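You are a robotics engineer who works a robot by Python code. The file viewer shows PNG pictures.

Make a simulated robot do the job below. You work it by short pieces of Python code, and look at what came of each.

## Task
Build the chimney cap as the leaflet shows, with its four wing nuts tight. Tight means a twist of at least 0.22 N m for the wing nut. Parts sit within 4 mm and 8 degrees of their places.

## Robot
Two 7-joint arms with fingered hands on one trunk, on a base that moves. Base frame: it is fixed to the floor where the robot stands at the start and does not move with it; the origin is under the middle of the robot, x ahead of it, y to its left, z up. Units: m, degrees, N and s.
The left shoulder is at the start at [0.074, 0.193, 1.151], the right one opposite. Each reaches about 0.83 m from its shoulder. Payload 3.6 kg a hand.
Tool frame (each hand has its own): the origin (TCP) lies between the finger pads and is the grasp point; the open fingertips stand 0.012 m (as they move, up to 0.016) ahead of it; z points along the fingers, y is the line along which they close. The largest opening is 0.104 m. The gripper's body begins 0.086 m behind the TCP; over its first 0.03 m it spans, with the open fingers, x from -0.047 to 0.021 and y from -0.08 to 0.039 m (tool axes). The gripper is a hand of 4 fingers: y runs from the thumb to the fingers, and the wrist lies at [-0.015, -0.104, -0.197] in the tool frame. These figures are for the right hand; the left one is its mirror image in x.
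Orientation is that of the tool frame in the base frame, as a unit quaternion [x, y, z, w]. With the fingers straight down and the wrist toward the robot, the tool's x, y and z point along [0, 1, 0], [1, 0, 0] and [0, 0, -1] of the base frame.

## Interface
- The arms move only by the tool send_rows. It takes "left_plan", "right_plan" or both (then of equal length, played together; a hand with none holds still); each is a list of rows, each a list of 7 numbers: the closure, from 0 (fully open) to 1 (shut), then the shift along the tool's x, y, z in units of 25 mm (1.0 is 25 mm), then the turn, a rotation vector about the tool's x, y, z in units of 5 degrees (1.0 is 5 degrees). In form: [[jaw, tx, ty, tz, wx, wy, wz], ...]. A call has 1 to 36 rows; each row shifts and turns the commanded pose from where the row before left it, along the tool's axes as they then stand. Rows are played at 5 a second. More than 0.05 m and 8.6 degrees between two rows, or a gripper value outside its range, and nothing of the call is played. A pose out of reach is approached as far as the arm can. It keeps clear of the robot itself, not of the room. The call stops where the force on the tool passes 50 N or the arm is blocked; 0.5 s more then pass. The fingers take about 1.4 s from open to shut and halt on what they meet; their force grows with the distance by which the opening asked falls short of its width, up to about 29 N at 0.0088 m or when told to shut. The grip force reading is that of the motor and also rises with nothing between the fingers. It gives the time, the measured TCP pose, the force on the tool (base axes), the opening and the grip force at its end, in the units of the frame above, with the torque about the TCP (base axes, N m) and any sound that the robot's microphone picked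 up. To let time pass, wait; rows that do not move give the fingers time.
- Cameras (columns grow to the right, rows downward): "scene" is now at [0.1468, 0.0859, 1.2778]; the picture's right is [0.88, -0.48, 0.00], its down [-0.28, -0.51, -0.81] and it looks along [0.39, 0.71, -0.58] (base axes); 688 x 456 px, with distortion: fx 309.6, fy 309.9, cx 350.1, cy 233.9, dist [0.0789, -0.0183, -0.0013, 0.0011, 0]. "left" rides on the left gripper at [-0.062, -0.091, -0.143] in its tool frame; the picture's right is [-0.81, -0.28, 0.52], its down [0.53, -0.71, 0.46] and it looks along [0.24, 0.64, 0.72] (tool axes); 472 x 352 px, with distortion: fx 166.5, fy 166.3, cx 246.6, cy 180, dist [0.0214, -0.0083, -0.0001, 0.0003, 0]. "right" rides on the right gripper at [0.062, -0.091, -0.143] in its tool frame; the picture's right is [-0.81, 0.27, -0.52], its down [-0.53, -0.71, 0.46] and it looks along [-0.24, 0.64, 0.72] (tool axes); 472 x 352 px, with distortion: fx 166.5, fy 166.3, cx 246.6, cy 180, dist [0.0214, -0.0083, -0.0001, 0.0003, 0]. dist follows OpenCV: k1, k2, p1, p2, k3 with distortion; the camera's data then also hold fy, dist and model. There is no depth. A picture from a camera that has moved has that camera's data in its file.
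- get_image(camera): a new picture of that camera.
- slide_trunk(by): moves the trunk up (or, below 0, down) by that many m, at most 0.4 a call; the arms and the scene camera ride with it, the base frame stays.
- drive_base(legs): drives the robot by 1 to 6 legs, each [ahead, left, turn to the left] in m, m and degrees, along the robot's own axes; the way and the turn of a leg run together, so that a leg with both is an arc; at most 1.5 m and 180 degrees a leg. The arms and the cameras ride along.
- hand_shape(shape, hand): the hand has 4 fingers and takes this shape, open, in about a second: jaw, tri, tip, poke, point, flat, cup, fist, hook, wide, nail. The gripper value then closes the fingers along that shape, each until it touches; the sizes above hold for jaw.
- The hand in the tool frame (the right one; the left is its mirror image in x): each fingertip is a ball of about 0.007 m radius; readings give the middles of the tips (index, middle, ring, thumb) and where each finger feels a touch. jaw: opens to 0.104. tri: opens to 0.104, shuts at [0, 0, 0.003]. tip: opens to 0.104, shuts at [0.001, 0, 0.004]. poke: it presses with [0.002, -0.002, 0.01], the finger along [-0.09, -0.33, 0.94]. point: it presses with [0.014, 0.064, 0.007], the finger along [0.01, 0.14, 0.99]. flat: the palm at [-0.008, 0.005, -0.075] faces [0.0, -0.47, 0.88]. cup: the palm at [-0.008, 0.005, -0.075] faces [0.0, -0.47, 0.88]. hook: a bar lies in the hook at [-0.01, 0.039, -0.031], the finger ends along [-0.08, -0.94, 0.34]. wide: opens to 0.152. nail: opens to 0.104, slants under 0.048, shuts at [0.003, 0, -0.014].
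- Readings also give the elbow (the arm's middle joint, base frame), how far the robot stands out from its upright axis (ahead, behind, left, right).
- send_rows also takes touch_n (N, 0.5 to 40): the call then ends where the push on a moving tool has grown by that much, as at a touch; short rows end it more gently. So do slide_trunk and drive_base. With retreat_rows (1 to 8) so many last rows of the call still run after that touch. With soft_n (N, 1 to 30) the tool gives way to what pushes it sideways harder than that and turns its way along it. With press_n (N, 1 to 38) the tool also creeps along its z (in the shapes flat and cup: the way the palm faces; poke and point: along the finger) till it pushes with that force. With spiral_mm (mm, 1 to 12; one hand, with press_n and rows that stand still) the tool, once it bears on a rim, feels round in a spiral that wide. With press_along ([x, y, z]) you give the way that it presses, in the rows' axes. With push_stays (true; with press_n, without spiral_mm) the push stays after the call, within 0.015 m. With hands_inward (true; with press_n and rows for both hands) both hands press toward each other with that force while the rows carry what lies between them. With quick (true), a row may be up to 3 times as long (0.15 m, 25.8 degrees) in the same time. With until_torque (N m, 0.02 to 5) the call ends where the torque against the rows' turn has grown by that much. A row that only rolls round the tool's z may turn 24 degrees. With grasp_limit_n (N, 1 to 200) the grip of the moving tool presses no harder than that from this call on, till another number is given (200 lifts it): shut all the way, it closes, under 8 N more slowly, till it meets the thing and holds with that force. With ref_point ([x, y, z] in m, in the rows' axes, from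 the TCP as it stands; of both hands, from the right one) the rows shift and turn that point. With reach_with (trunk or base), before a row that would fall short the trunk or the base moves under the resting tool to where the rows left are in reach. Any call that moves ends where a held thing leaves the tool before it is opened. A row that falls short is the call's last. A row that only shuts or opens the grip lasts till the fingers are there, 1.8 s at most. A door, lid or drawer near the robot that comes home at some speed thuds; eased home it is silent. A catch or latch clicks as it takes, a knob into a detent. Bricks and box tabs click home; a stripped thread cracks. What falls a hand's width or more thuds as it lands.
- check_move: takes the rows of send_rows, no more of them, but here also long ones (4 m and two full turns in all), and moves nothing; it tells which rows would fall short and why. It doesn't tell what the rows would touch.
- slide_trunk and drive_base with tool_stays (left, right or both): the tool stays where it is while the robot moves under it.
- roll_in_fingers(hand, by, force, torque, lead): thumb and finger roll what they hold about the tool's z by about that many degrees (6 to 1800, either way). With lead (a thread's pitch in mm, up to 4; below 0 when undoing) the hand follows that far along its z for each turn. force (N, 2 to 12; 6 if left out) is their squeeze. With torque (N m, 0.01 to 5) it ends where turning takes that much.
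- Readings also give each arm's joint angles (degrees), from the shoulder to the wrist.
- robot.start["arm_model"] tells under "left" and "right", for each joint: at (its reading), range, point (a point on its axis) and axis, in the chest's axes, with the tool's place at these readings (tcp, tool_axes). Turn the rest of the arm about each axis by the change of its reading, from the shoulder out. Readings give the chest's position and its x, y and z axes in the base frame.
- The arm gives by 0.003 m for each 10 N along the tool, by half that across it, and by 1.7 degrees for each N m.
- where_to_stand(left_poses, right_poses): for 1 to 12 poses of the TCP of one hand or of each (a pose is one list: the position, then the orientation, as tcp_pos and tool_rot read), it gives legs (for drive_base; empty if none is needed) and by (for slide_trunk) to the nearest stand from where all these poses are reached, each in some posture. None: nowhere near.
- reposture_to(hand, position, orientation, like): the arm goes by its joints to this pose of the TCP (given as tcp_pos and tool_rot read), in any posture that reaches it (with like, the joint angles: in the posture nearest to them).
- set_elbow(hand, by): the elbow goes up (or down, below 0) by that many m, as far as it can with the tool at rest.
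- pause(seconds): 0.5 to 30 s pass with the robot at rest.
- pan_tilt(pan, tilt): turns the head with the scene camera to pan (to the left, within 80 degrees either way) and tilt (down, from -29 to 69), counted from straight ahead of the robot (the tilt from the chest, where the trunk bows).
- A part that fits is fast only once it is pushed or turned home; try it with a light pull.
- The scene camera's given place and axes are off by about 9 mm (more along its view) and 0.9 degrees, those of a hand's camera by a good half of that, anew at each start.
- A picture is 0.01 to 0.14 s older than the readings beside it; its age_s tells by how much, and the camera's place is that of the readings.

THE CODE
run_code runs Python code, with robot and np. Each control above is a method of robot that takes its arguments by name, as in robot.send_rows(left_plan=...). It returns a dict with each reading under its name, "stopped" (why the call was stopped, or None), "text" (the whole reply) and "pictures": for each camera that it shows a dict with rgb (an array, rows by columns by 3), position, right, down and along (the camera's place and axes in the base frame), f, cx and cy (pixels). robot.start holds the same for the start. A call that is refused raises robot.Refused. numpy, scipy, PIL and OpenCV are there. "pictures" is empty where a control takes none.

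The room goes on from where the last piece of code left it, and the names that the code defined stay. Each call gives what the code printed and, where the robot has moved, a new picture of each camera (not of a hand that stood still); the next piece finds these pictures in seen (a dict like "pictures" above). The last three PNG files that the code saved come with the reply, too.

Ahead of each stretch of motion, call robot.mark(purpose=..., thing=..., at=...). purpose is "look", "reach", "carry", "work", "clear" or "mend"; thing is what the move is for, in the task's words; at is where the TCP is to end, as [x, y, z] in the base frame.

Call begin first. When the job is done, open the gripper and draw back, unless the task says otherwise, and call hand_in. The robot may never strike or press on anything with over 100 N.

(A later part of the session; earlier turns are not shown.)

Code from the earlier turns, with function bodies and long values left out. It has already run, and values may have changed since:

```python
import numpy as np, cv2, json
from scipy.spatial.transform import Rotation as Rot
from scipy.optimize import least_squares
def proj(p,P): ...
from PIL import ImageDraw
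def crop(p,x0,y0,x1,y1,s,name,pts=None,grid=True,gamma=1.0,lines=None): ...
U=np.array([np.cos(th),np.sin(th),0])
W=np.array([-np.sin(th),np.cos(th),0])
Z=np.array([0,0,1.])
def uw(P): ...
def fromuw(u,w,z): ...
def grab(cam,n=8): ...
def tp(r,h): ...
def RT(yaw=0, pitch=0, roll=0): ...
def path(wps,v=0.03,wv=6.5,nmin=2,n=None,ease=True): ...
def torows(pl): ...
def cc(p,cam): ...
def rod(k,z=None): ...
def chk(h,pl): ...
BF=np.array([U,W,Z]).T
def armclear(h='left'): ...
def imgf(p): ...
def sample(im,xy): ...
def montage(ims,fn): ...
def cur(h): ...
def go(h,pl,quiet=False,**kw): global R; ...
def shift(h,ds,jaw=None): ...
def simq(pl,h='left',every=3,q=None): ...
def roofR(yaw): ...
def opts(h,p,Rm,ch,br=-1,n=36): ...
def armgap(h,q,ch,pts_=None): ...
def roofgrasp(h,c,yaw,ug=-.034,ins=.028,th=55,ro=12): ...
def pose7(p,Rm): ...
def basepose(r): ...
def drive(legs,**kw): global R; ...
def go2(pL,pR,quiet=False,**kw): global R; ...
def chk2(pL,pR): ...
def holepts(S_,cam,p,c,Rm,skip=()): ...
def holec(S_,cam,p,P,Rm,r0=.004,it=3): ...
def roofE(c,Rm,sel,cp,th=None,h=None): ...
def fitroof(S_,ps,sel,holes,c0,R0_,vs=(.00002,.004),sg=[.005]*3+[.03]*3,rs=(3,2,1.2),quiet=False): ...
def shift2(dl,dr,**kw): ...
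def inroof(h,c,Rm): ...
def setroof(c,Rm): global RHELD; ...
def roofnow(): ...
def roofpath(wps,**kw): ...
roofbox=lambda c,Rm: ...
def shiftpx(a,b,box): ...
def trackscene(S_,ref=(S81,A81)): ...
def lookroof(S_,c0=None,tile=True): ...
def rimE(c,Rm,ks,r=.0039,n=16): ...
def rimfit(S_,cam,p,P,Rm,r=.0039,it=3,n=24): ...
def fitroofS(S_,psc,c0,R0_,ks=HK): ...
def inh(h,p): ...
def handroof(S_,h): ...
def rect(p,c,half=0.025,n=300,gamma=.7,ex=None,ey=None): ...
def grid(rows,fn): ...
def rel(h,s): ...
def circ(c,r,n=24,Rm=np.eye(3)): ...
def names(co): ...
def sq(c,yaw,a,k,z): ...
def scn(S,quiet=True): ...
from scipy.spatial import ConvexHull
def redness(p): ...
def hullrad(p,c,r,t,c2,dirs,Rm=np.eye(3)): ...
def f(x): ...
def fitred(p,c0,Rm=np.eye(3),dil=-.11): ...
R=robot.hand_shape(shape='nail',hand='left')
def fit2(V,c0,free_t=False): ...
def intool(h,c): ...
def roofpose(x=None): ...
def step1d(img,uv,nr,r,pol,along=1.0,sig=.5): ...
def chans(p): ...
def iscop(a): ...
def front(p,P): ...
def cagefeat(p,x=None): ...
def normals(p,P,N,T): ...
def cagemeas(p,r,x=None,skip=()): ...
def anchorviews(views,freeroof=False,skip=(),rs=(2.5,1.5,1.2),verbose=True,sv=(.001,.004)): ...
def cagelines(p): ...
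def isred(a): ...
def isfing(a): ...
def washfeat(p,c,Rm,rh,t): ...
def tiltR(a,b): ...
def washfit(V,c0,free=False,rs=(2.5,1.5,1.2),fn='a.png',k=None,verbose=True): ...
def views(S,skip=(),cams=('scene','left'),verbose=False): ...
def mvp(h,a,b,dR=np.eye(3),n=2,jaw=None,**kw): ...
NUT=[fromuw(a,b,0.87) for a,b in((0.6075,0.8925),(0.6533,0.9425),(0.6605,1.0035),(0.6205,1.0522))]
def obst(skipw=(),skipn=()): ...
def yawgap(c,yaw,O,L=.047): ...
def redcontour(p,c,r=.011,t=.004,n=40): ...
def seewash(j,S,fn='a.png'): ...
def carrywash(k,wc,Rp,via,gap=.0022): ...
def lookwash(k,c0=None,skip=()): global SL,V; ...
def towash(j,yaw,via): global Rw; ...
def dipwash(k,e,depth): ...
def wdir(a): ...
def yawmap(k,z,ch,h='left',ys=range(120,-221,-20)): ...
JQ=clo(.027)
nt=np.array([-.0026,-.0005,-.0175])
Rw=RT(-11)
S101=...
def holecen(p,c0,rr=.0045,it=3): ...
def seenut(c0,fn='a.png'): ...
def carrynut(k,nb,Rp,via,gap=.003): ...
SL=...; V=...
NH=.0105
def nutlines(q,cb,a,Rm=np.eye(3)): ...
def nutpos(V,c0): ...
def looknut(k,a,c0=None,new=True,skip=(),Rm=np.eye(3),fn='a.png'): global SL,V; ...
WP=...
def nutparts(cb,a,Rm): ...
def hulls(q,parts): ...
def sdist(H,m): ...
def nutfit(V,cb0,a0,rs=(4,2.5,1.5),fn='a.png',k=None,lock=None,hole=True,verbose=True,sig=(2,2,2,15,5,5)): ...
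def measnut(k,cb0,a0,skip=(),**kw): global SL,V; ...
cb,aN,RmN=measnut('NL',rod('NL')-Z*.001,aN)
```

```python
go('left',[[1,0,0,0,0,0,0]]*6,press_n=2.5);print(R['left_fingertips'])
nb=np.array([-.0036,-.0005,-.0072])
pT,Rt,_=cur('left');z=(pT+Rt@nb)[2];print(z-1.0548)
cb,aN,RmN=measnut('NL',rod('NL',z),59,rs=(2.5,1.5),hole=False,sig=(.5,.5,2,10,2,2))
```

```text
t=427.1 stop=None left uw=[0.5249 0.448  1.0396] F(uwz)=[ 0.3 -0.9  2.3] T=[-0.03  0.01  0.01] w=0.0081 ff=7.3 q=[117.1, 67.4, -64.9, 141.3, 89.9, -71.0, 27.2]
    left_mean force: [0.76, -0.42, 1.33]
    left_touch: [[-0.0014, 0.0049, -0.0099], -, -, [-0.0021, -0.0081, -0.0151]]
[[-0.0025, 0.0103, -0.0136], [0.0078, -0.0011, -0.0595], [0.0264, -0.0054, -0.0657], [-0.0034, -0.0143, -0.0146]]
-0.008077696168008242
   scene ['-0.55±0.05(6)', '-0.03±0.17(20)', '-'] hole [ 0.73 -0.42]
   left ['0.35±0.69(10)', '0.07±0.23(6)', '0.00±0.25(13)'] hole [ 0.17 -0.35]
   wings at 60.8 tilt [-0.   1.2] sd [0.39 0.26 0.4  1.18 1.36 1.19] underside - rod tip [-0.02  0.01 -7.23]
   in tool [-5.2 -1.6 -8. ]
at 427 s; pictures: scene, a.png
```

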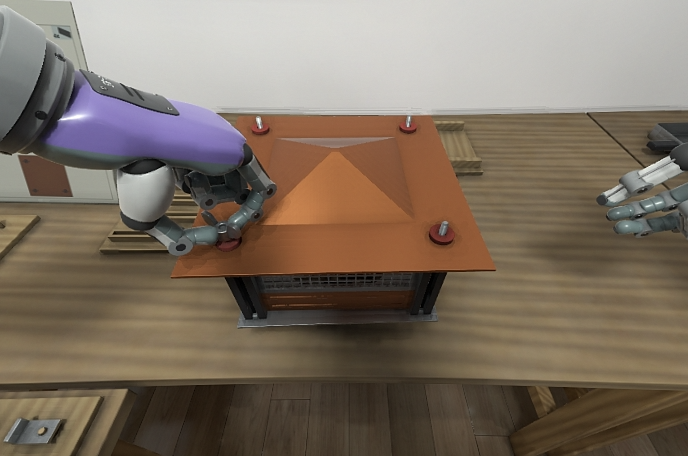

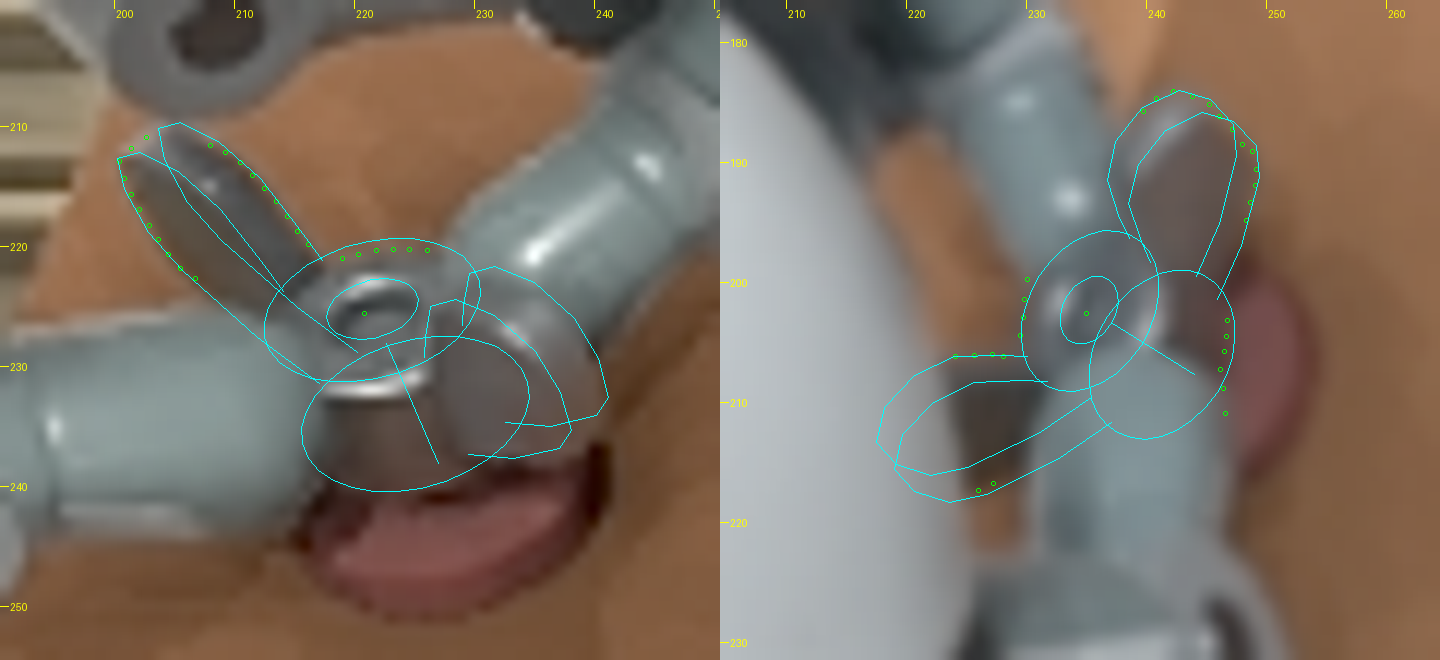

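```python
def turnpath(h,axis,deg,step=8.4,dz=0.,jaw=None):
    p0,R0,j=cur(h);j=j if jaw is None else jaw;n=int(np.ceil(abs(deg)/step))+1
    wt_=np.ones(n);wt_[0]=wt_[-1]=.5;t=np.r_[0,np.cumsum(wt_)]/wt_.sum();o=[]
    for s in t:
        D=Rot.from_euler('z',-deg*s,degrees=True).as_matrix();o.append((axis+D@(p0-axis)+Z*dz*s,D@R0,j))
    return o
def yawof(h): y=BF.T@cur(h)[1][:,1];return np.degrees(np.arctan2(y[1],y[0]))
pT,Rt,_=cur('left');ax=pT+Rt@np.array([-.0036,-.0008,-.0072]);print(uw(ax),uw(rod('NL')),yawof('left'))
for d in(130,150,170): pl=turnpath('left',ax,d);chk('left',pl)
simq(pl);print([l for l in R['text'].split('\n') if 'allow' in l])
```

```text
[0.5215 0.4463 1.0467] [0.5198 0.4459 1.0548] -50.00825172347241
   CHECK: every row is in reach
   CHECK: every row is in reach
   CHECK: every row is in reach
0 [0.53 0.45 1.04] [116.  67. -65. 140.  92. -70.  21.] [0.37 0.8  1.15] 0.0 0.21
3 [0.53 0.45 1.04] [113.  65. -63. 131. 108. -70. -11.] [0.38 0.79 1.14] 0.0 0.21
6 [0.52 0.44 1.04] [110.  58. -61. 121. 119. -80. -38.] [0.41 0.77 1.13] 0.0 0.211
9 [0.52 0.44 1.04] [110.  50. -61. 112. 126. -93. -58.] [0.45 0.74 1.13] 0.0 0.205
12 [0.52 0.44 1.04] [ 111.   41.  -62.  106.  129. -106.  -74.] [0.48 0.71 1.12] 0.0 0.19
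15 [0.52 0.44 1.04] [ 116.   35.  -69.  102.  132. -115.  -93.] [0.5  0.68 1.14] 0.0 0.178
18 [0.52 0.44 1.04] [ 132.   32.  -90.  102.  135. -115. -120.] [0.5  0.66 1.21] 0.0 0.185
21 [0.52 0.44 1.04] [ 141.   27. -100.  105.  133. -115. -140.] [0.5  0.64 1.25] 0.0 0.19
["left joints allow a turn about the tool's z of: [210.0, 0.0]"]
at 427 s; pictures: scene
```

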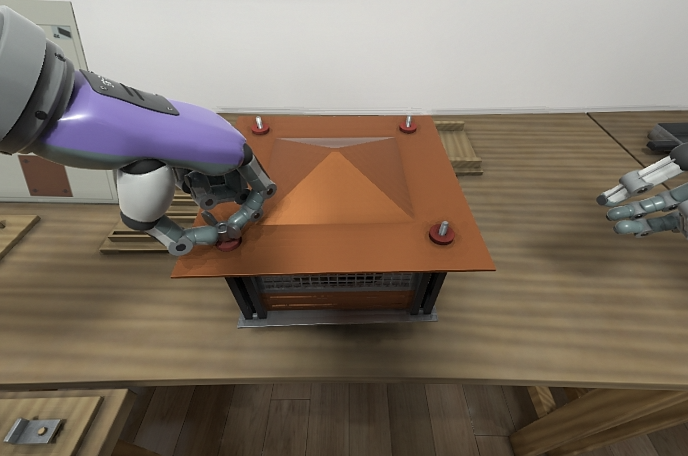

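```python
pl=turnpath('left',ax,125)
go('left',pl,press_n=2.5,until_torque=0.12);print(R['left_fingertips'],yawof('left'))
pT,Rt,_=cur('left');z=(pT+Rt@nb)[2];print(z-1.0548)
cb,aN,RmN=measnut('NL',rod('NL',z),60+yawof('left')+50,rs=(3,2,1.5),hole=False,sig=(.5,.5,2,10,2,2))
```

```text
t=430.7 stop=None left uw=[0.5183 0.4449 1.0384] F(uwz)=[-1.1  0.5  0.3] T=[-0.   -0.01  0.01] w=0.0085 ff=7.0 q=[113.4, 35.0, -65.7, 103.0, 130.9, -116.4, -90.5]
    left_touch: [[-0.0031, 0.0052, -0.011], -, -, [-0.0019, -0.0078, -0.0147]]
[[-0.0025, 0.0103, -0.0136], [0.0078, -0.0011, -0.0595], [0.0264, -0.0054, -0.0657], [-0.0034, -0.0143, -0.0146]] -175.05286275128452
-0.009270604166729202
   scene ['-', '-', '0.01±0.58(4)'] hole [ 3.51 -1.29]
   left ['-', '-', '-'] hole [ 1.72 -7.29]
   wings at -66.6 tilt [-0.1 -0.1] sd [0.5  0.5  1.6  7.47 1.98 1.94] underside - rod tip [-0.06  0.05 -9.67]
   in tool [-0.9 -1.4 -6.7]
at 431 s; pictures: scene, left, a.png
```

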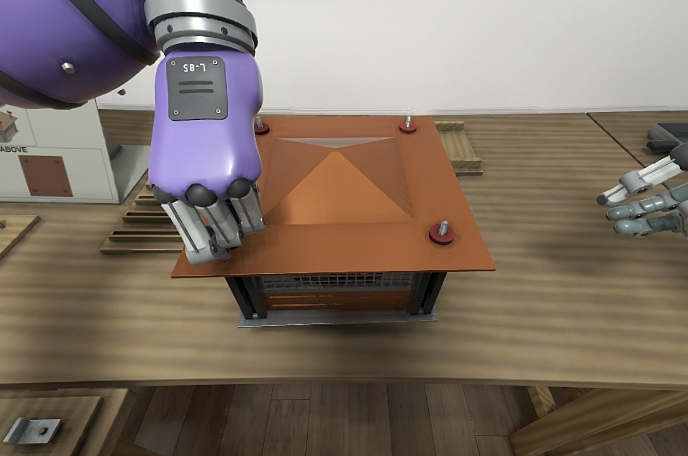

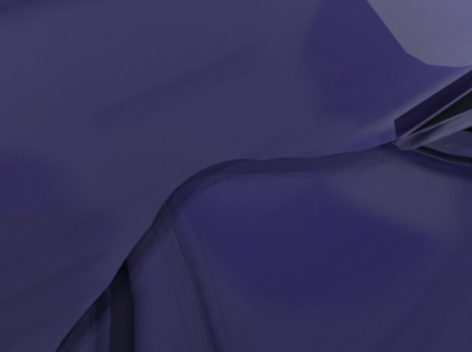

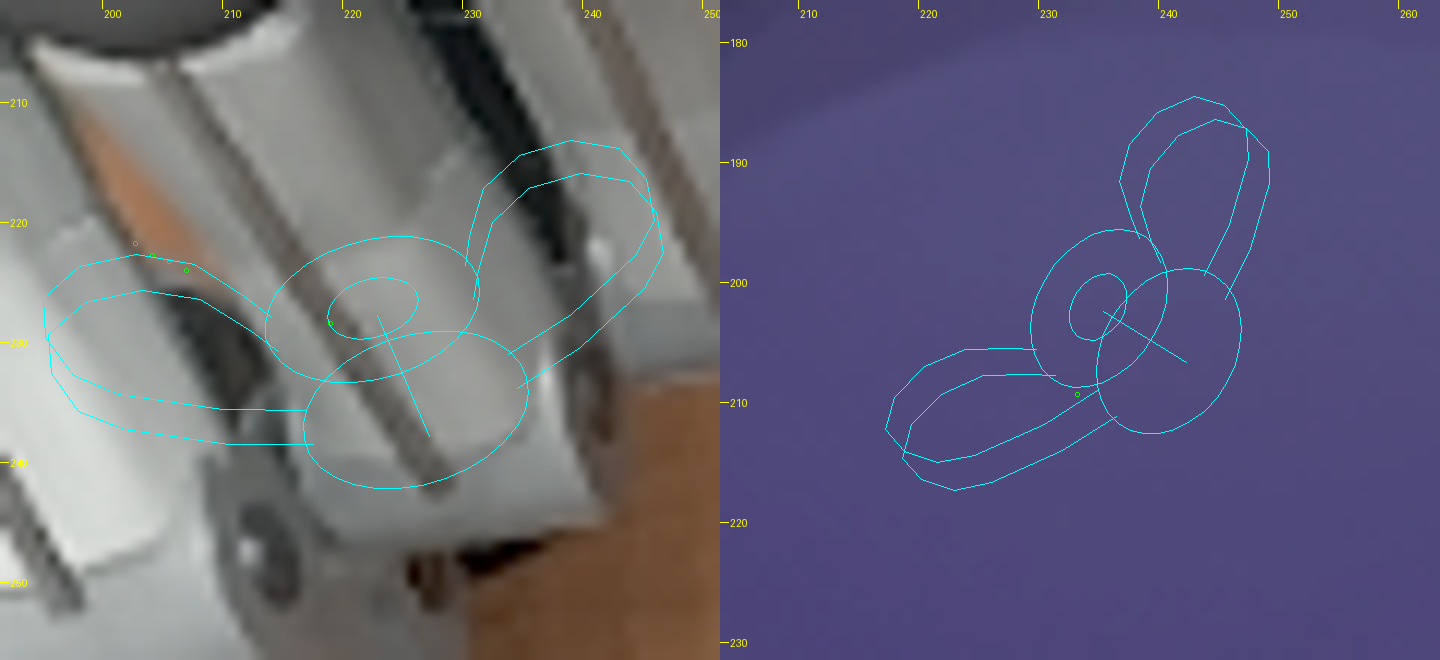

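```python
go('left',shift('left',[(0,0,.001)]*4),touch_n=2.0);print(R['left_fingertips'])
```

```text
t=431.7 stop=stopped in row 3 (left hand): the force on the tool changed by as much as was asked; the commanded pose now lies on the row's line, as far along as the tool got left uw=[0.5184 0.445  1.0389] F(uwz)=[-1.6  1.   0.1] T=[-0.03  0.02  0.02] w=0.0078 ff=7.3 q=[114.3, 35.4, -66.8, 103.1, 131.2, -115.7, -91.0]
    left_touch: [[-0.003, 0.0051, -0.0107], -, -, [-0.0025, -0.0077, -0.015]]
[[-0.0025, 0.0103, -0.0136], [0.0078, -0.0011, -0.0595], [0.0264, -0.0054, -0.0657], [-0.002, -0.0147, -0.0147]]
at 432 s; pictures: scene
```

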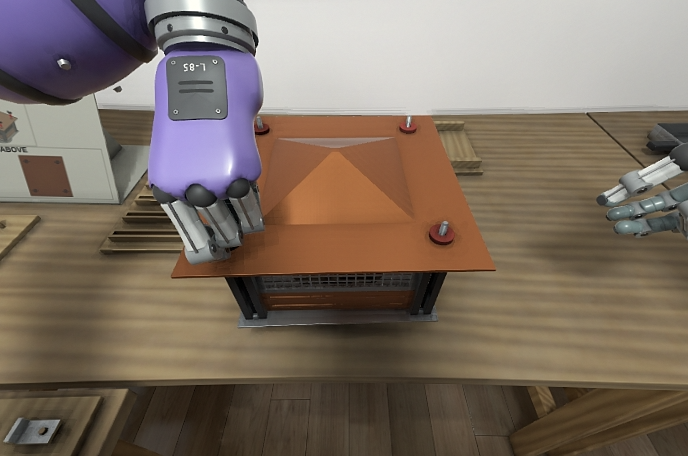

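```python
def tonut(j,yaw,via,rise=.036,hover=.020):
    global Rw
    Rw=RT(yaw);p0,R0,_=cur('left');tg=NUT[j]-Rw@nt
    pl=path([(p0,R0,JQ),(p0+Z*rise,R0,JQ)]+via+[(tg+Z*.055-W*.02,Rw,JQ),(tg+Z*hover,Rw,JQ)],v=.034,wv=7.5)
    rows=torows(pl);r=robot.check_move(left_plan=rows+torows(path([pl[-1],(tg,Rw,JQ)],n=1)));print(len(rows),r['text'].split('\n')[0][:300])
    if 'every row is in reach' not in r['text']: return
    robot.mark(purpose='clear',thing='wing nut',at=[float(x) for x in pl[2][0]])
    go('left',[[JQ,0,0,0,0,0,0]],quiet=True)
    robot.mark(purpose='reach',thing='wing nut',at=[float(x) for x in tg])
    go('left',rows);print(R['left_fingertips']);return True
nt=np.array([-.003,-.001,-.0172])
if tonut(0,-62,[(fromuw(.53,.52,1.085),RT(-140),JQ),(fromuw(.57,.72,1.02),RT(-88),JQ)]):
    cN=seenut(NUT[0],'b.png')
    S102={'scene':grab('scene',16)};V=views(S102,cams=('scene',),skip=('NL',),verbose=True)
    cb,aN,RmN=nutfit(V,rod('NL',1.046),-65,k='NL',rs=(3,2,1.5),hole=False,sig=(.1,.1,2,15,.5,.5))
```

```text
22 every row is in reach
t=438.1 stop=None left uw=[0.6116 0.892  0.8728] F(uwz)=[-0.  -0.4 -0.2] T=[0.   0.   0.01] w=0.0271 ff=0.0 q=[102.8, 70.3, -82.7, 35.8, 130.9, -86.3, -100.9]
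[[-0.0019, 0.0213, -0.0131], [0.0088, -0.0044, -0.0473], [0.0252, -0.0067, -0.055], [-0.0017, -0.0221, -0.015]]
nut [0.605  0.8994 0.87  ] in tool [-2.3 -9.7  2.7]
   scene rms 0.16 e0v:0.10(30) e1:-0.11(30) e2:0.10(28) e3:-0.01(30) rFL:0.02(7) rFR:0.03(8) rNR:-0.01(4) tNR:-0.06(3) | dv [ 0.  -0.3 -0.1] [-0.14  0.02  0.13] dil [-0.17 -0.03  0.41]
   scene ['-0.11±0.37(16)', '-0.02±0.29(29)', '0.06±0.26(31)'] hole [0.44 0.24]
   wings at -55.4 tilt [-0.1  0.4] sd [0.1  0.09 0.18 0.82 0.43 0.58] underside - rod tip [-0.    0.01 -7.92]
at 438 s; pictures: scene, left, b.png, a.png
```

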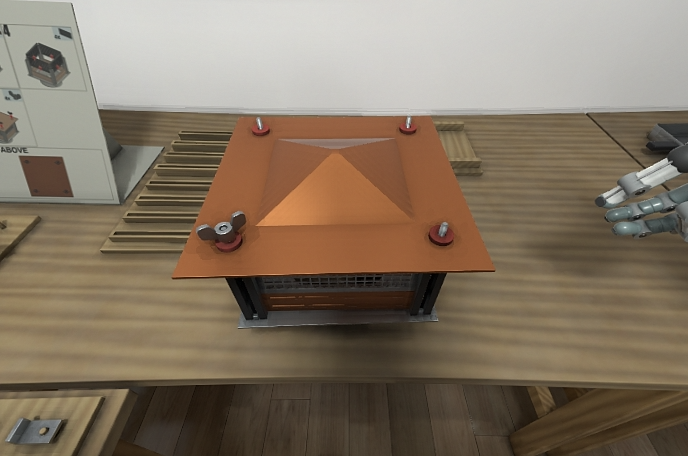

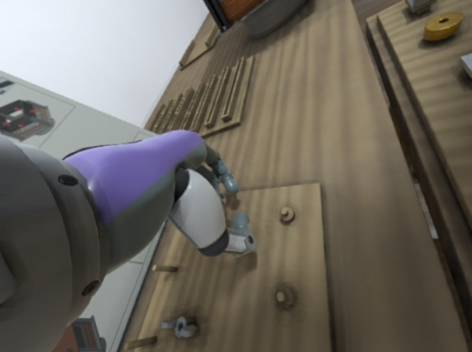

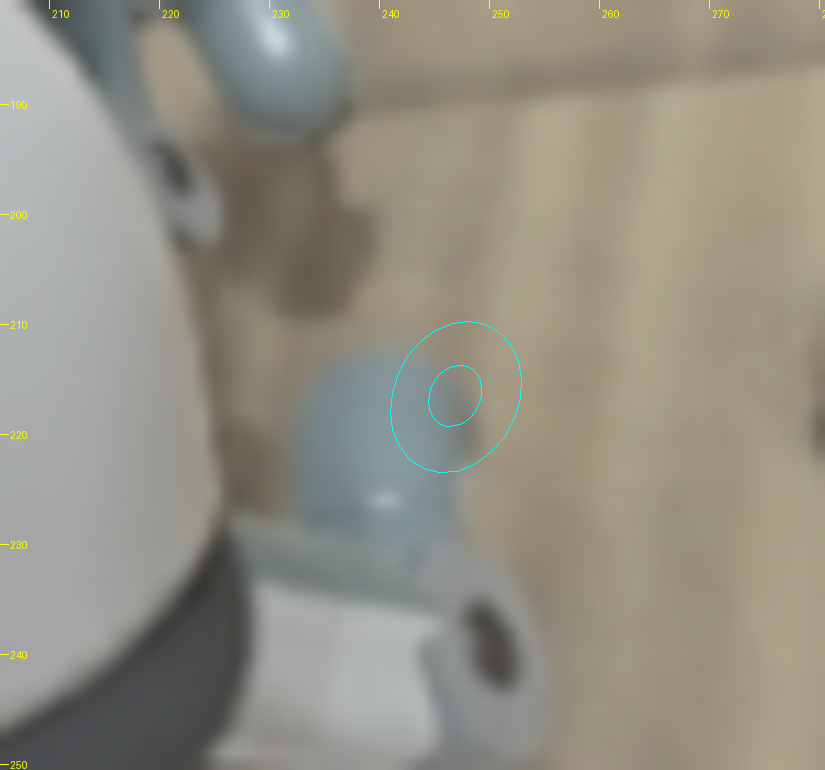

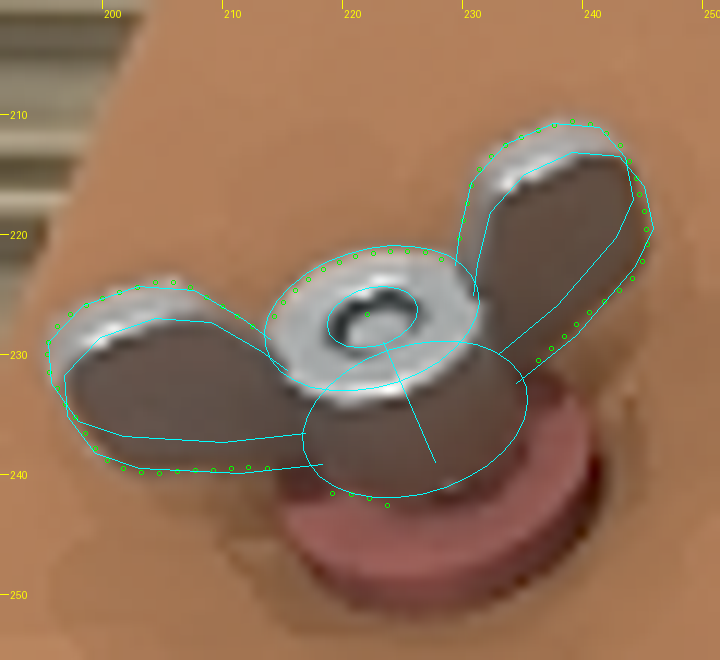

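```python
S103={'left':grab('left')}
ims=[]
for nm in('S87','S89','S90','S92','S96','S97','S99','S101','S103'):
    q=cc(globals()[nm]['left'],'left');I=rect(q,fromuw(.63,.93,.868),half=.09,n=440);D=ImageDraw.Draw(I);D.text((20,20),nm,fill=(255,0,0))
    for c in NUT:
        d=uw(c)-np.array([.63,.93,0]);x=(-d[1]+.09)/.18*439;y=(-d[0]+.09)/.18*439;D.ellipse([x-4,y-4,x+4,y+4],outline=(255,0,255))
    ims.append(I)
grid([ims[:3],ims[3:6],ims[6:]],'a.png')
```

```text
at 438 s; pictures: a.png
```

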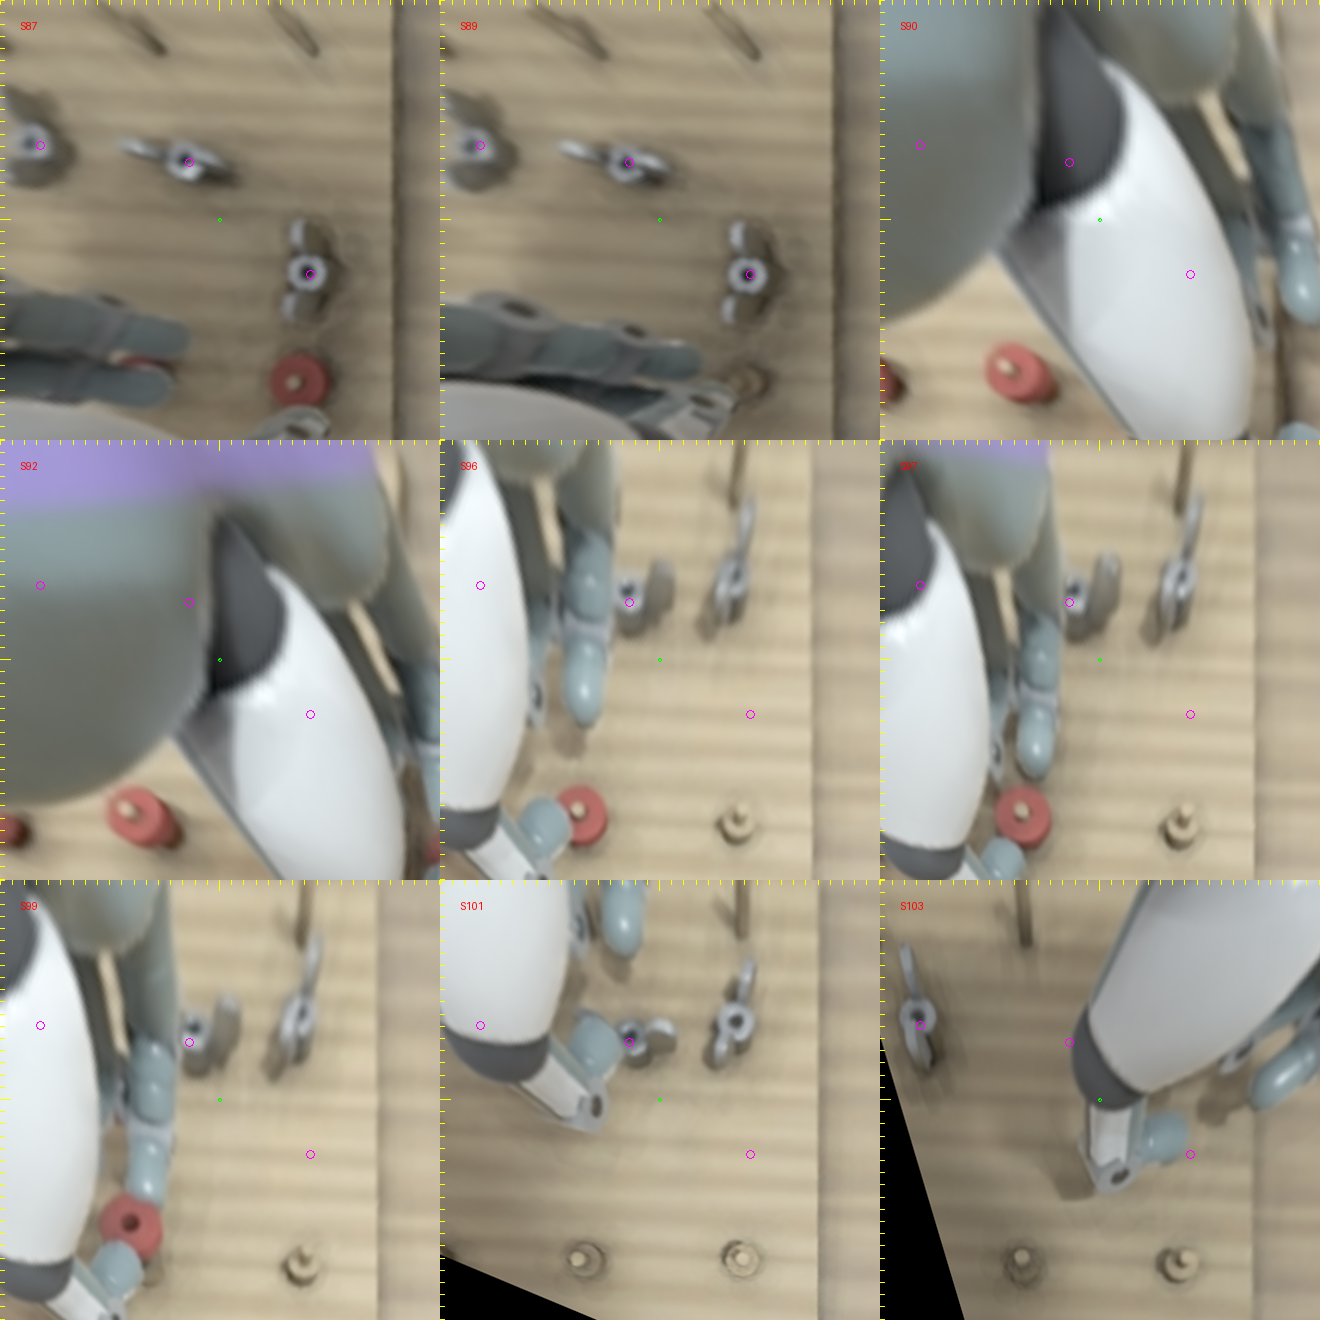

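```python
q=cc(S101['left'],'left');NUT[0]=holecen(q,fromuw(.662,.8985,.87));print(uw(NUT[0]))
NUT[2]=holecen(cc(S103['left'],'left'),NUT[2]+U*.003);print(uw(NUT[2]))
q=cc(S101['left'],'left');uv=proj(q,NUT[0]);montage([crop(q,uv[0]-25,uv[1]-25,uv[0]+25,uv[1]+25,9,'b.png',gamma=.7,lines=nutlines(q,NUT[0]-Z*NH,a)) for a in(-12,-20)],'b.png')
Rw=RT(55);p0,R0,_=cur('left');tg=NUT[0]-Rw@nt
pl=path([(p0,R0,JQ),(p0+Z*.024+U*.004,RT(-48),JQ),(tg+Z*.047-U*.012,RT(35),JQ),(tg+Z*.022,Rw,JQ)],wv=7.8);r=chk('left',pl);print(len(pl))
if 'every row is in reach' in r['text']:
    robot.mark(purpose='mend',thing='wing nut',at=[float(x) for x in tg])
    go('left',pl);print(R['left_fingertips']);cN=seenut(NUT[0])
```

```text
[0.6607 0.8986 0.87  ]
[0.662  1.0037 0.87  ]
   CHECK: every row is in reach
18
t=442.0 stop=None left uw=[0.6589 0.9006 0.873 ] F(uwz)=[ 0.6 -0.1 -0.5] T=[-0.02 -0.03  0.01] w=0.0271 ff=0.0 q=[101.8, 80.9, -83.4, 86.9, 51.9, -64.6, 73.4]
[[-0.0019, 0.0213, -0.0131], [0.0088, -0.0044, -0.0473], [0.0252, -0.0067, -0.055], [-0.0017, -0.0221, -0.015]]
nut [0.6594 0.9001 0.87  ] in tool [-0.7 -0.1  3. ]
at 442 s; pictures: scene, left, b.png, a.png
```

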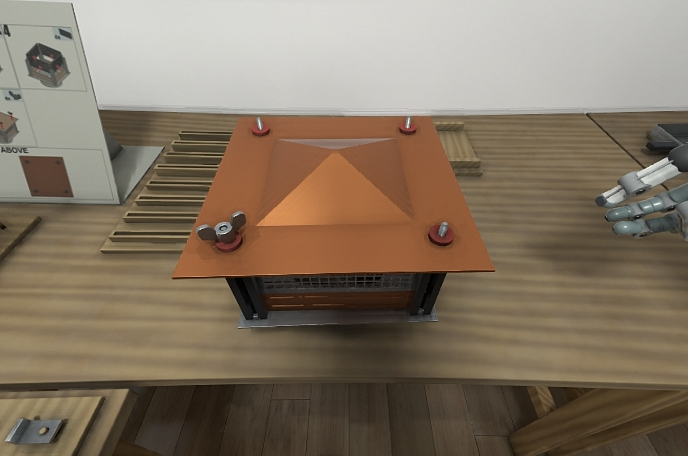

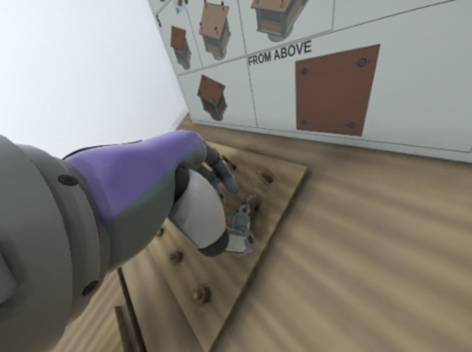

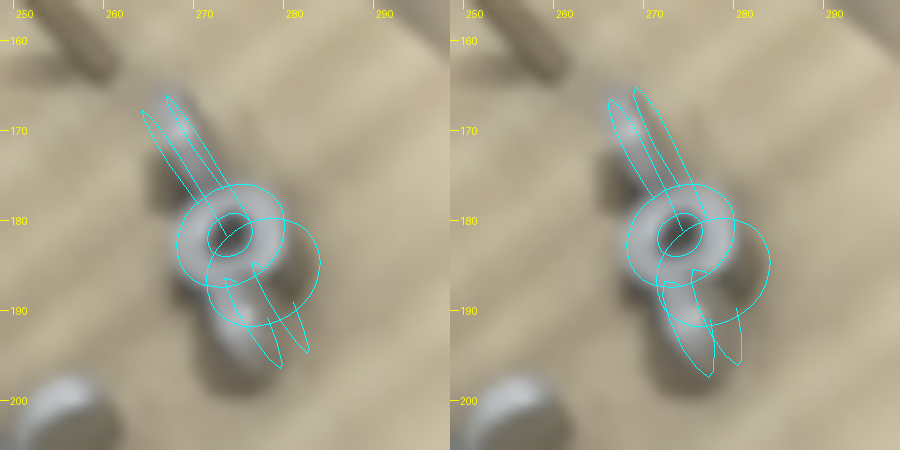

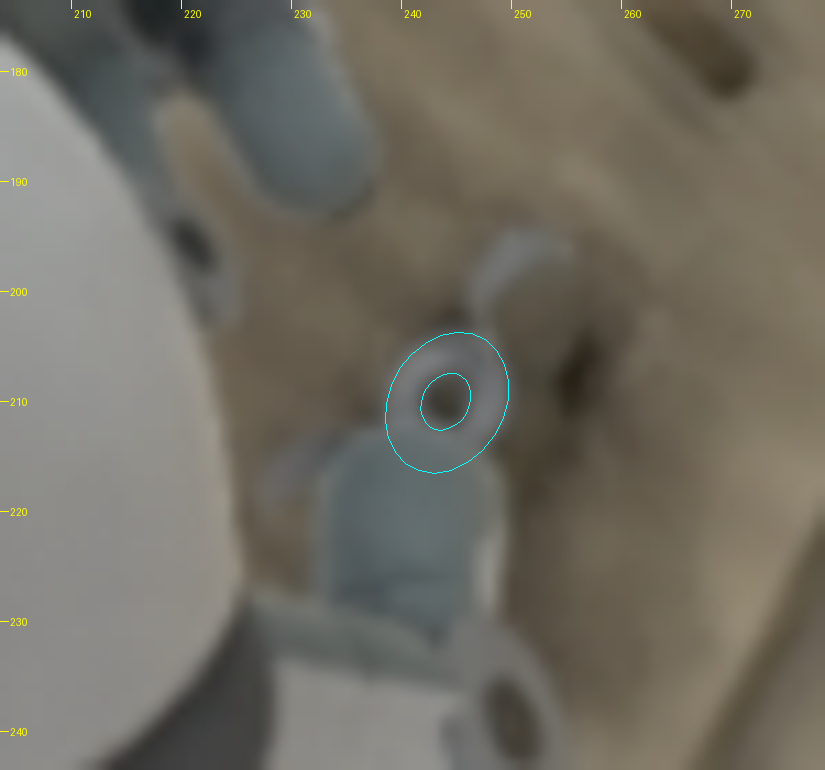

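```python
def downnut(cN):
    p0,R0,_=cur('left');pm,Rm_=tp(R,'left');tg=cN+(p0-pm)*0-Rw@np.array([-.003,-.001,-.0168])
    robot.mark(purpose='reach',thing='wing nut',at=[float(x) for x in tg])
    go('left',path([cur('left'),(tg,Rw,JQ)],n=4));print(R['left_fingertips']);return seenut(cN)
cN=downnut(cN)
```

```text
t=443.2 stop=None left uw=[0.6565 0.9025 0.8523] F(uwz)=[-0.4  0.4  0.5] T=[-0.01 -0.02  0.01] w=0.0272 ff=0.1 q=[99.1, 80.5, -84.2, 85.9, 50.5, -61.4, 75.5]
    left_touch: [[-0.0063, 0.0167, -0.0063], -, -, -]
[[-0.0018, 0.0214, -0.014], [0.0088, -0.0044, -0.0473], [0.0252, -0.0067, -0.055], [-0.0017, -0.0221, -0.015]]
nut [0.6597 0.8996 0.87  ] in tool [ -4.3  -0.5 -17.7]
at 443 s; pictures: scene, left, a.png
```

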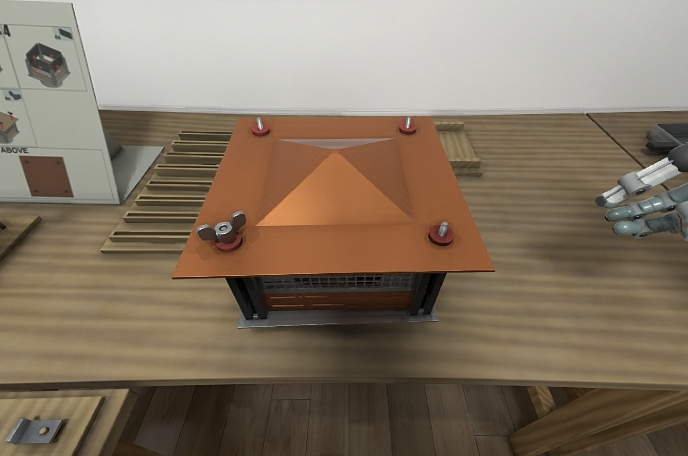

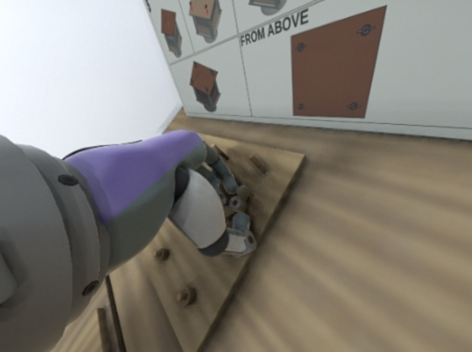

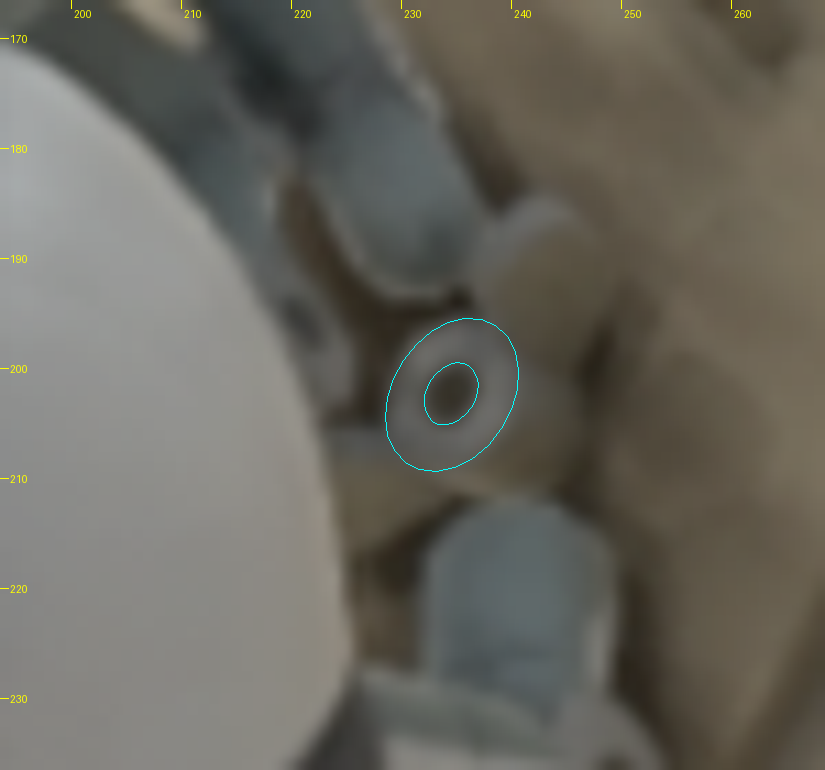

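```python
def pinchnut(k,dx=0,dy=0,dz=-.0005):
    go('left',[[JQ,dx/.025,dy/.025,dz/.025,0,0,0]]+[[1,0,0,0,0,0,0]]*4,grasp_limit_n=7);print(R['left_fingertips'])
    if not(.006<R['left_width']<.011 and R['left_finger_force']>4): return False
    robot.mark(purpose='carry',thing='wing nut',at=[float(x) for x in rod(k,1.04)])
    go('left',shift('left',[(0,0,.003),(0,0,.007),(0,0,.014)]));print(R['left_fingertips'])
    return R['stopped'] is None and R['left_width']>.006
if pinchnut('FR',-.0004):
    if carrynut('FR',nb,RT(-35),[(fromuw(.655,.86,.955),RT(45),1),(fromuw(.655,.66,1.06),RT(10),1),(fromuw(.69,.45,1.09),RT(-20),1)],gap=.002):
        armclear();pT,Rt,_=cur('left')
        cb,aN,RmN=measnut('FR',pT+Rt@nb,-35+108)
```

```text
t=445.8 stop=None left uw=[0.6565 0.9023 0.8525] F(uwz)=[-1.1  0.6  1.1] T=[ 0.02 -0.02  0.02] w=0.0079 ff=7.0 q=[99.1, 80.5, -84.2, 86.0, 50.5, -61.4, 75.5]
    left_mean force: [-0.14, 0.16, 0.54]
    left_touch: [[-0.0019, 0.0049, -0.0121], -, -, [-0.0026, -0.0085, -0.0128]]
[[-0.0033, 0.0092, -0.0131], [0.0096, -0.0037, -0.057], [0.0242, -0.006, -0.0641], [-0.0027, -0.0143, -0.0148]]
t=446.8 stop=None left uw=[0.657  0.9021 0.8779] F(uwz)=[ 0.8  0.3 -0.4] T=[0. 0. 0.] w=0.0078 ff=7.4 q=[100.9, 81.5, -82.1, 87.3, 51.8, -64.7, 73.1]
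    left_touch: [[-0.0023, 0.005, -0.0118], -, -, [-0.002, -0.0078, -0.0122]]
[[-0.0033, 0.0092, -0.0131], [0.0096, -0.0021, -0.059], [0.0252, -0.0042, -0.0654], [-0.0027, -0.0143, -0.0148]]
27 every row is in reach
t=452.7 stop=None left uw=[0.7193 0.2661 1.0496] F(uwz)=[-0.3  0.2  0.8] T=[ 0.03 -0.01  0.02] w=0.0079 ff=6.7 q=[123.0, 18.6, -76.2, 89.3, 70.9, -75.0, 37.4]
    left_touch: [[-0.0017, 0.0046, -0.0104], -, -, [-0.0013, -0.0077, -0.0125]]
[[-0.0033, 0.0092, -0.0131], [0.0096, -0.0021, -0.059], [0.0252, -0.0042, -0.0654], [-0.0016, -0.0141, -0.0146]]
   elbow [0.531 0.594 1.171] wrist [0.643 0.339 1.247] axis-to-rod {'NL': 0.163, 'FL': 0.196, 'FR': 0.219, 'NR': 0.238}
   scene ['-0.21±0.07(3)', '-', '1.12±0.22(2)'] hole [-0.79 -0.05]
   left ['-0.16±0.23(2)', '-0.28±0.23(3)', '-0.02±0.22(14)'] hole [ 0.08 -0.46]
   wings at 74.8 tilt [-0.1  3.9] sd [0.75 0.67 0.39 2.35 3.26 4.07] underside - rod tip [ 0.57 -0.62  1.64]
   in tool [-3.5  0.4 -6.8]
at 453 s; pictures: scene, left, a.png
```

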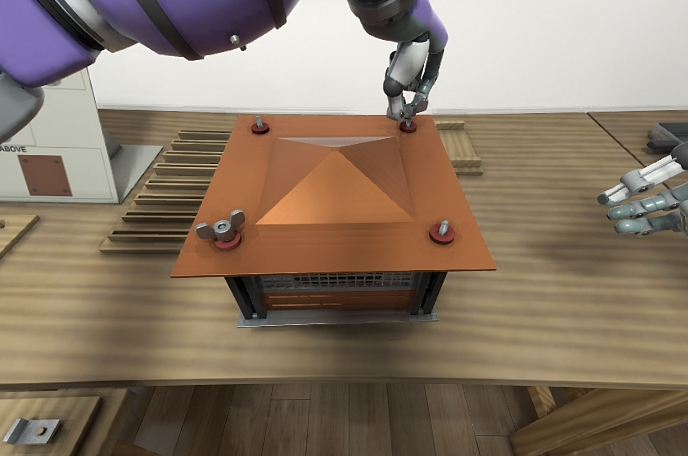

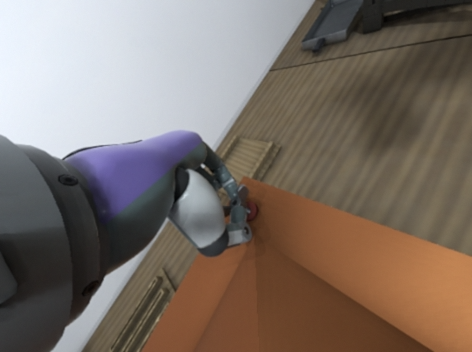

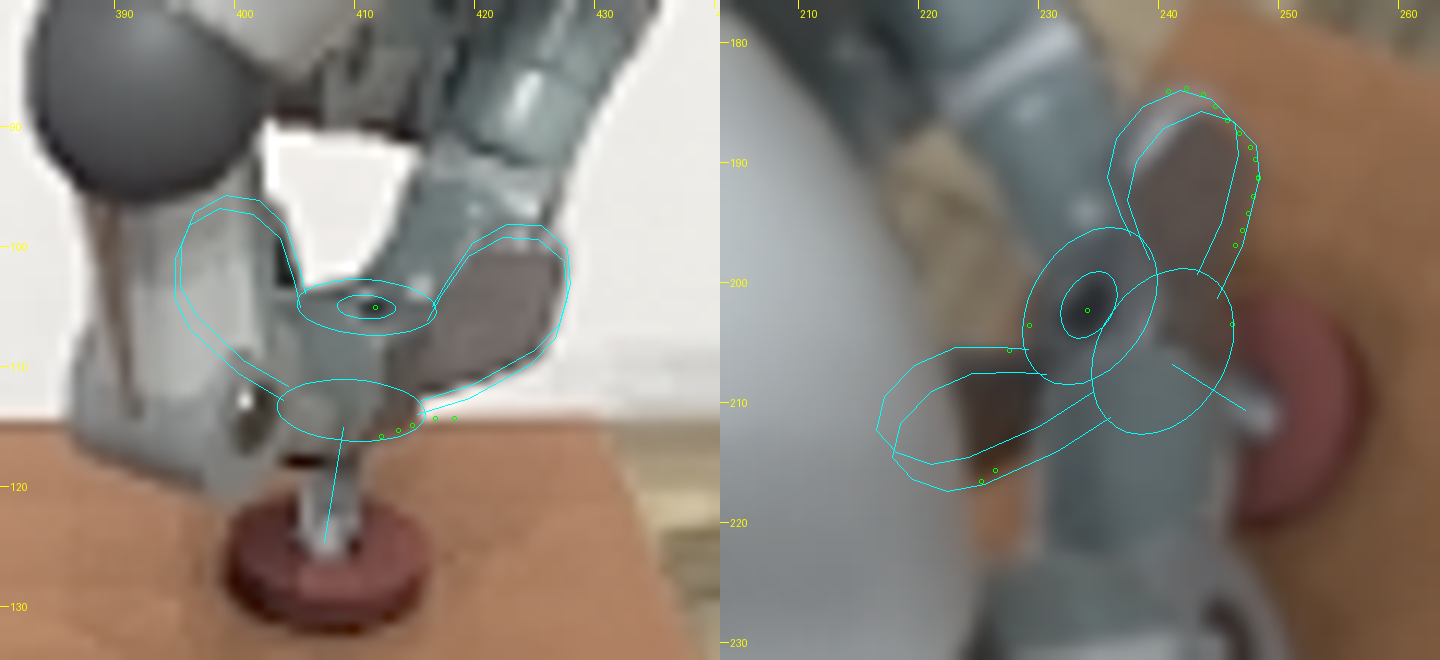

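```python
robot.mark(purpose='work',thing='wing nut',at=[float(x) for x in cur('left')[0]-Z*.01])
def slidenut(e):
    go('left',shift('left',[(-e[0]*.8,-e[1]*.8,-.0008),(0,0,-.0012),(0,0,-.0015),(0,0,-.002),(0,0,-.002),(0,0,-.002),(0,0,-.0012),(0,0,-.001),(0,0,-.001)]),touch_n=2)
    print(R['left_fingertips']);pT,Rt,_=cur('left');d=(pT+Rt@nb)[2]-1.0548;print('depth',d);return d
d=slidenut(BF.T@(cb-rod('FR')))
cb,aN,RmN=measnut('FR',rod('FR',1.0548+d),aN,rs=(2.5,1.5),hole=False,sig=(.7,.7,2,10,2,2))
```

```text
t=454.0 stop=stopped in row 4 (left hand): the force on the tool changed by as much as was asked; the commanded pose now lies on the row's line, as far along as the tool got left uw=[0.7199 0.266  1.0476] F(uwz)=[ 0.1 -1.  -0.4] T=[ 0.01 -0.   -0.02] w=0.0078 ff=7.3 q=[122.8, 18.8, -76.1, 89.6, 70.8, -75.0, 37.6]
    left_touch: [[-0.0018, 0.0051, -0.0109], -, -, [-0.0018, -0.0082, -0.0146]]
[[-0.0033, 0.0092, -0.0131], [0.0096, -0.0021, -0.059], [0.0252, -0.0042, -0.0654], [-0.0013, -0.0136, -0.0148]]
depth 7.13034831623105e-07
   scene ['-0.39±0.19(3)', '-', '0.57±0.55(4)'] hole [0.06 0.48]
   left ['-0.02±0.21(6)', '-0.18±0.26(5)', '-0.04±0.28(13)'] hole [ 0.09 -0.47]
   wings at 75.8 tilt [-0.4  3.2] sd [0.57 0.39 0.6  1.88 1.64 2.98] underside - rod tip [ 0.33 -0.17  0.41]
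   in tool [-3.5 -0.7 -7.6]
at 454 s; pictures: scene, a.png
```

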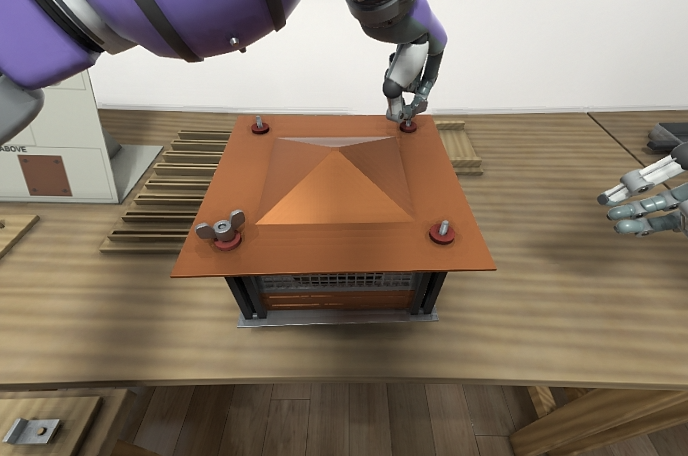

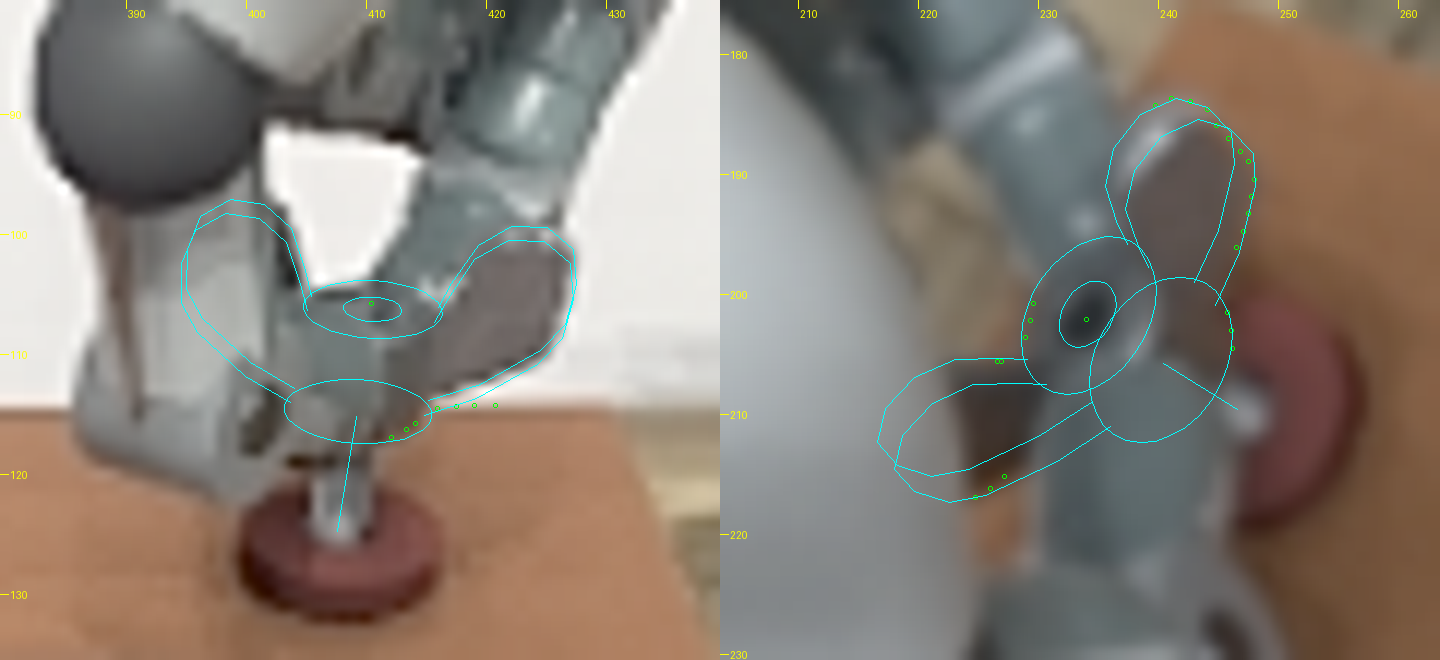

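```python
go('left',shift('left',[(-.0004,.0001,0),(-.0004,.0001,0),(-.0003,0,0)])+[[1,0,0,0,0,0,0]]*5,press_n=2)
pT,Rt,_=cur('left');d=(pT+Rt@nb)[2]-1.0548;print('depth',d,R['left_fingertips'])
cb,aN,RmN=measnut('FR',rod('FR',1.0548+d),aN,rs=(2.5,1.5),hole=('left',),sig=(.7,.7,1,10,2,2))
```

```text
t=455.7 stop=None left uw=[0.7197 0.2662 1.0477] F(uwz)=[ 2.5 -0.5  2.1] T=[0.03 0.04 0.02] w=0.0079 ff=6.8 q=[122.8, 18.9, -76.1, 89.9, 70.7, -75.0, 37.8]
    left_mean force: [2.73, -0.45, 1.78]
    left_touch: [[-0.002, 0.0053, -0.0106], -, -, [-0.0021, -0.008, -0.0138]]
depth 0.00010071303483161209 [[-0.0033, 0.0092, -0.0131], [0.0096, -0.0021, -0.059], [0.0252, -0.0042, -0.0654], [-0.0013, -0.0136, -0.0148]]
   scene ['-0.33±0.14(3)', '-', '0.60±0.56(4)'] hole [-0.75  0.32]
   left ['-0.04±0.31(6)', '-0.22±0.25(5)', '0.01±0.29(14)'] hole [ 0.03 -0.19]
   wings at 76.2 tilt [-1.   3.6] sd [0.55 0.36 0.54 1.76 1.76 2.86] underside - rod tip [0.36 0.23 0.24]
   in tool [-3.2 -0.5 -7.3]
at 456 s; pictures: scene, a.png
```

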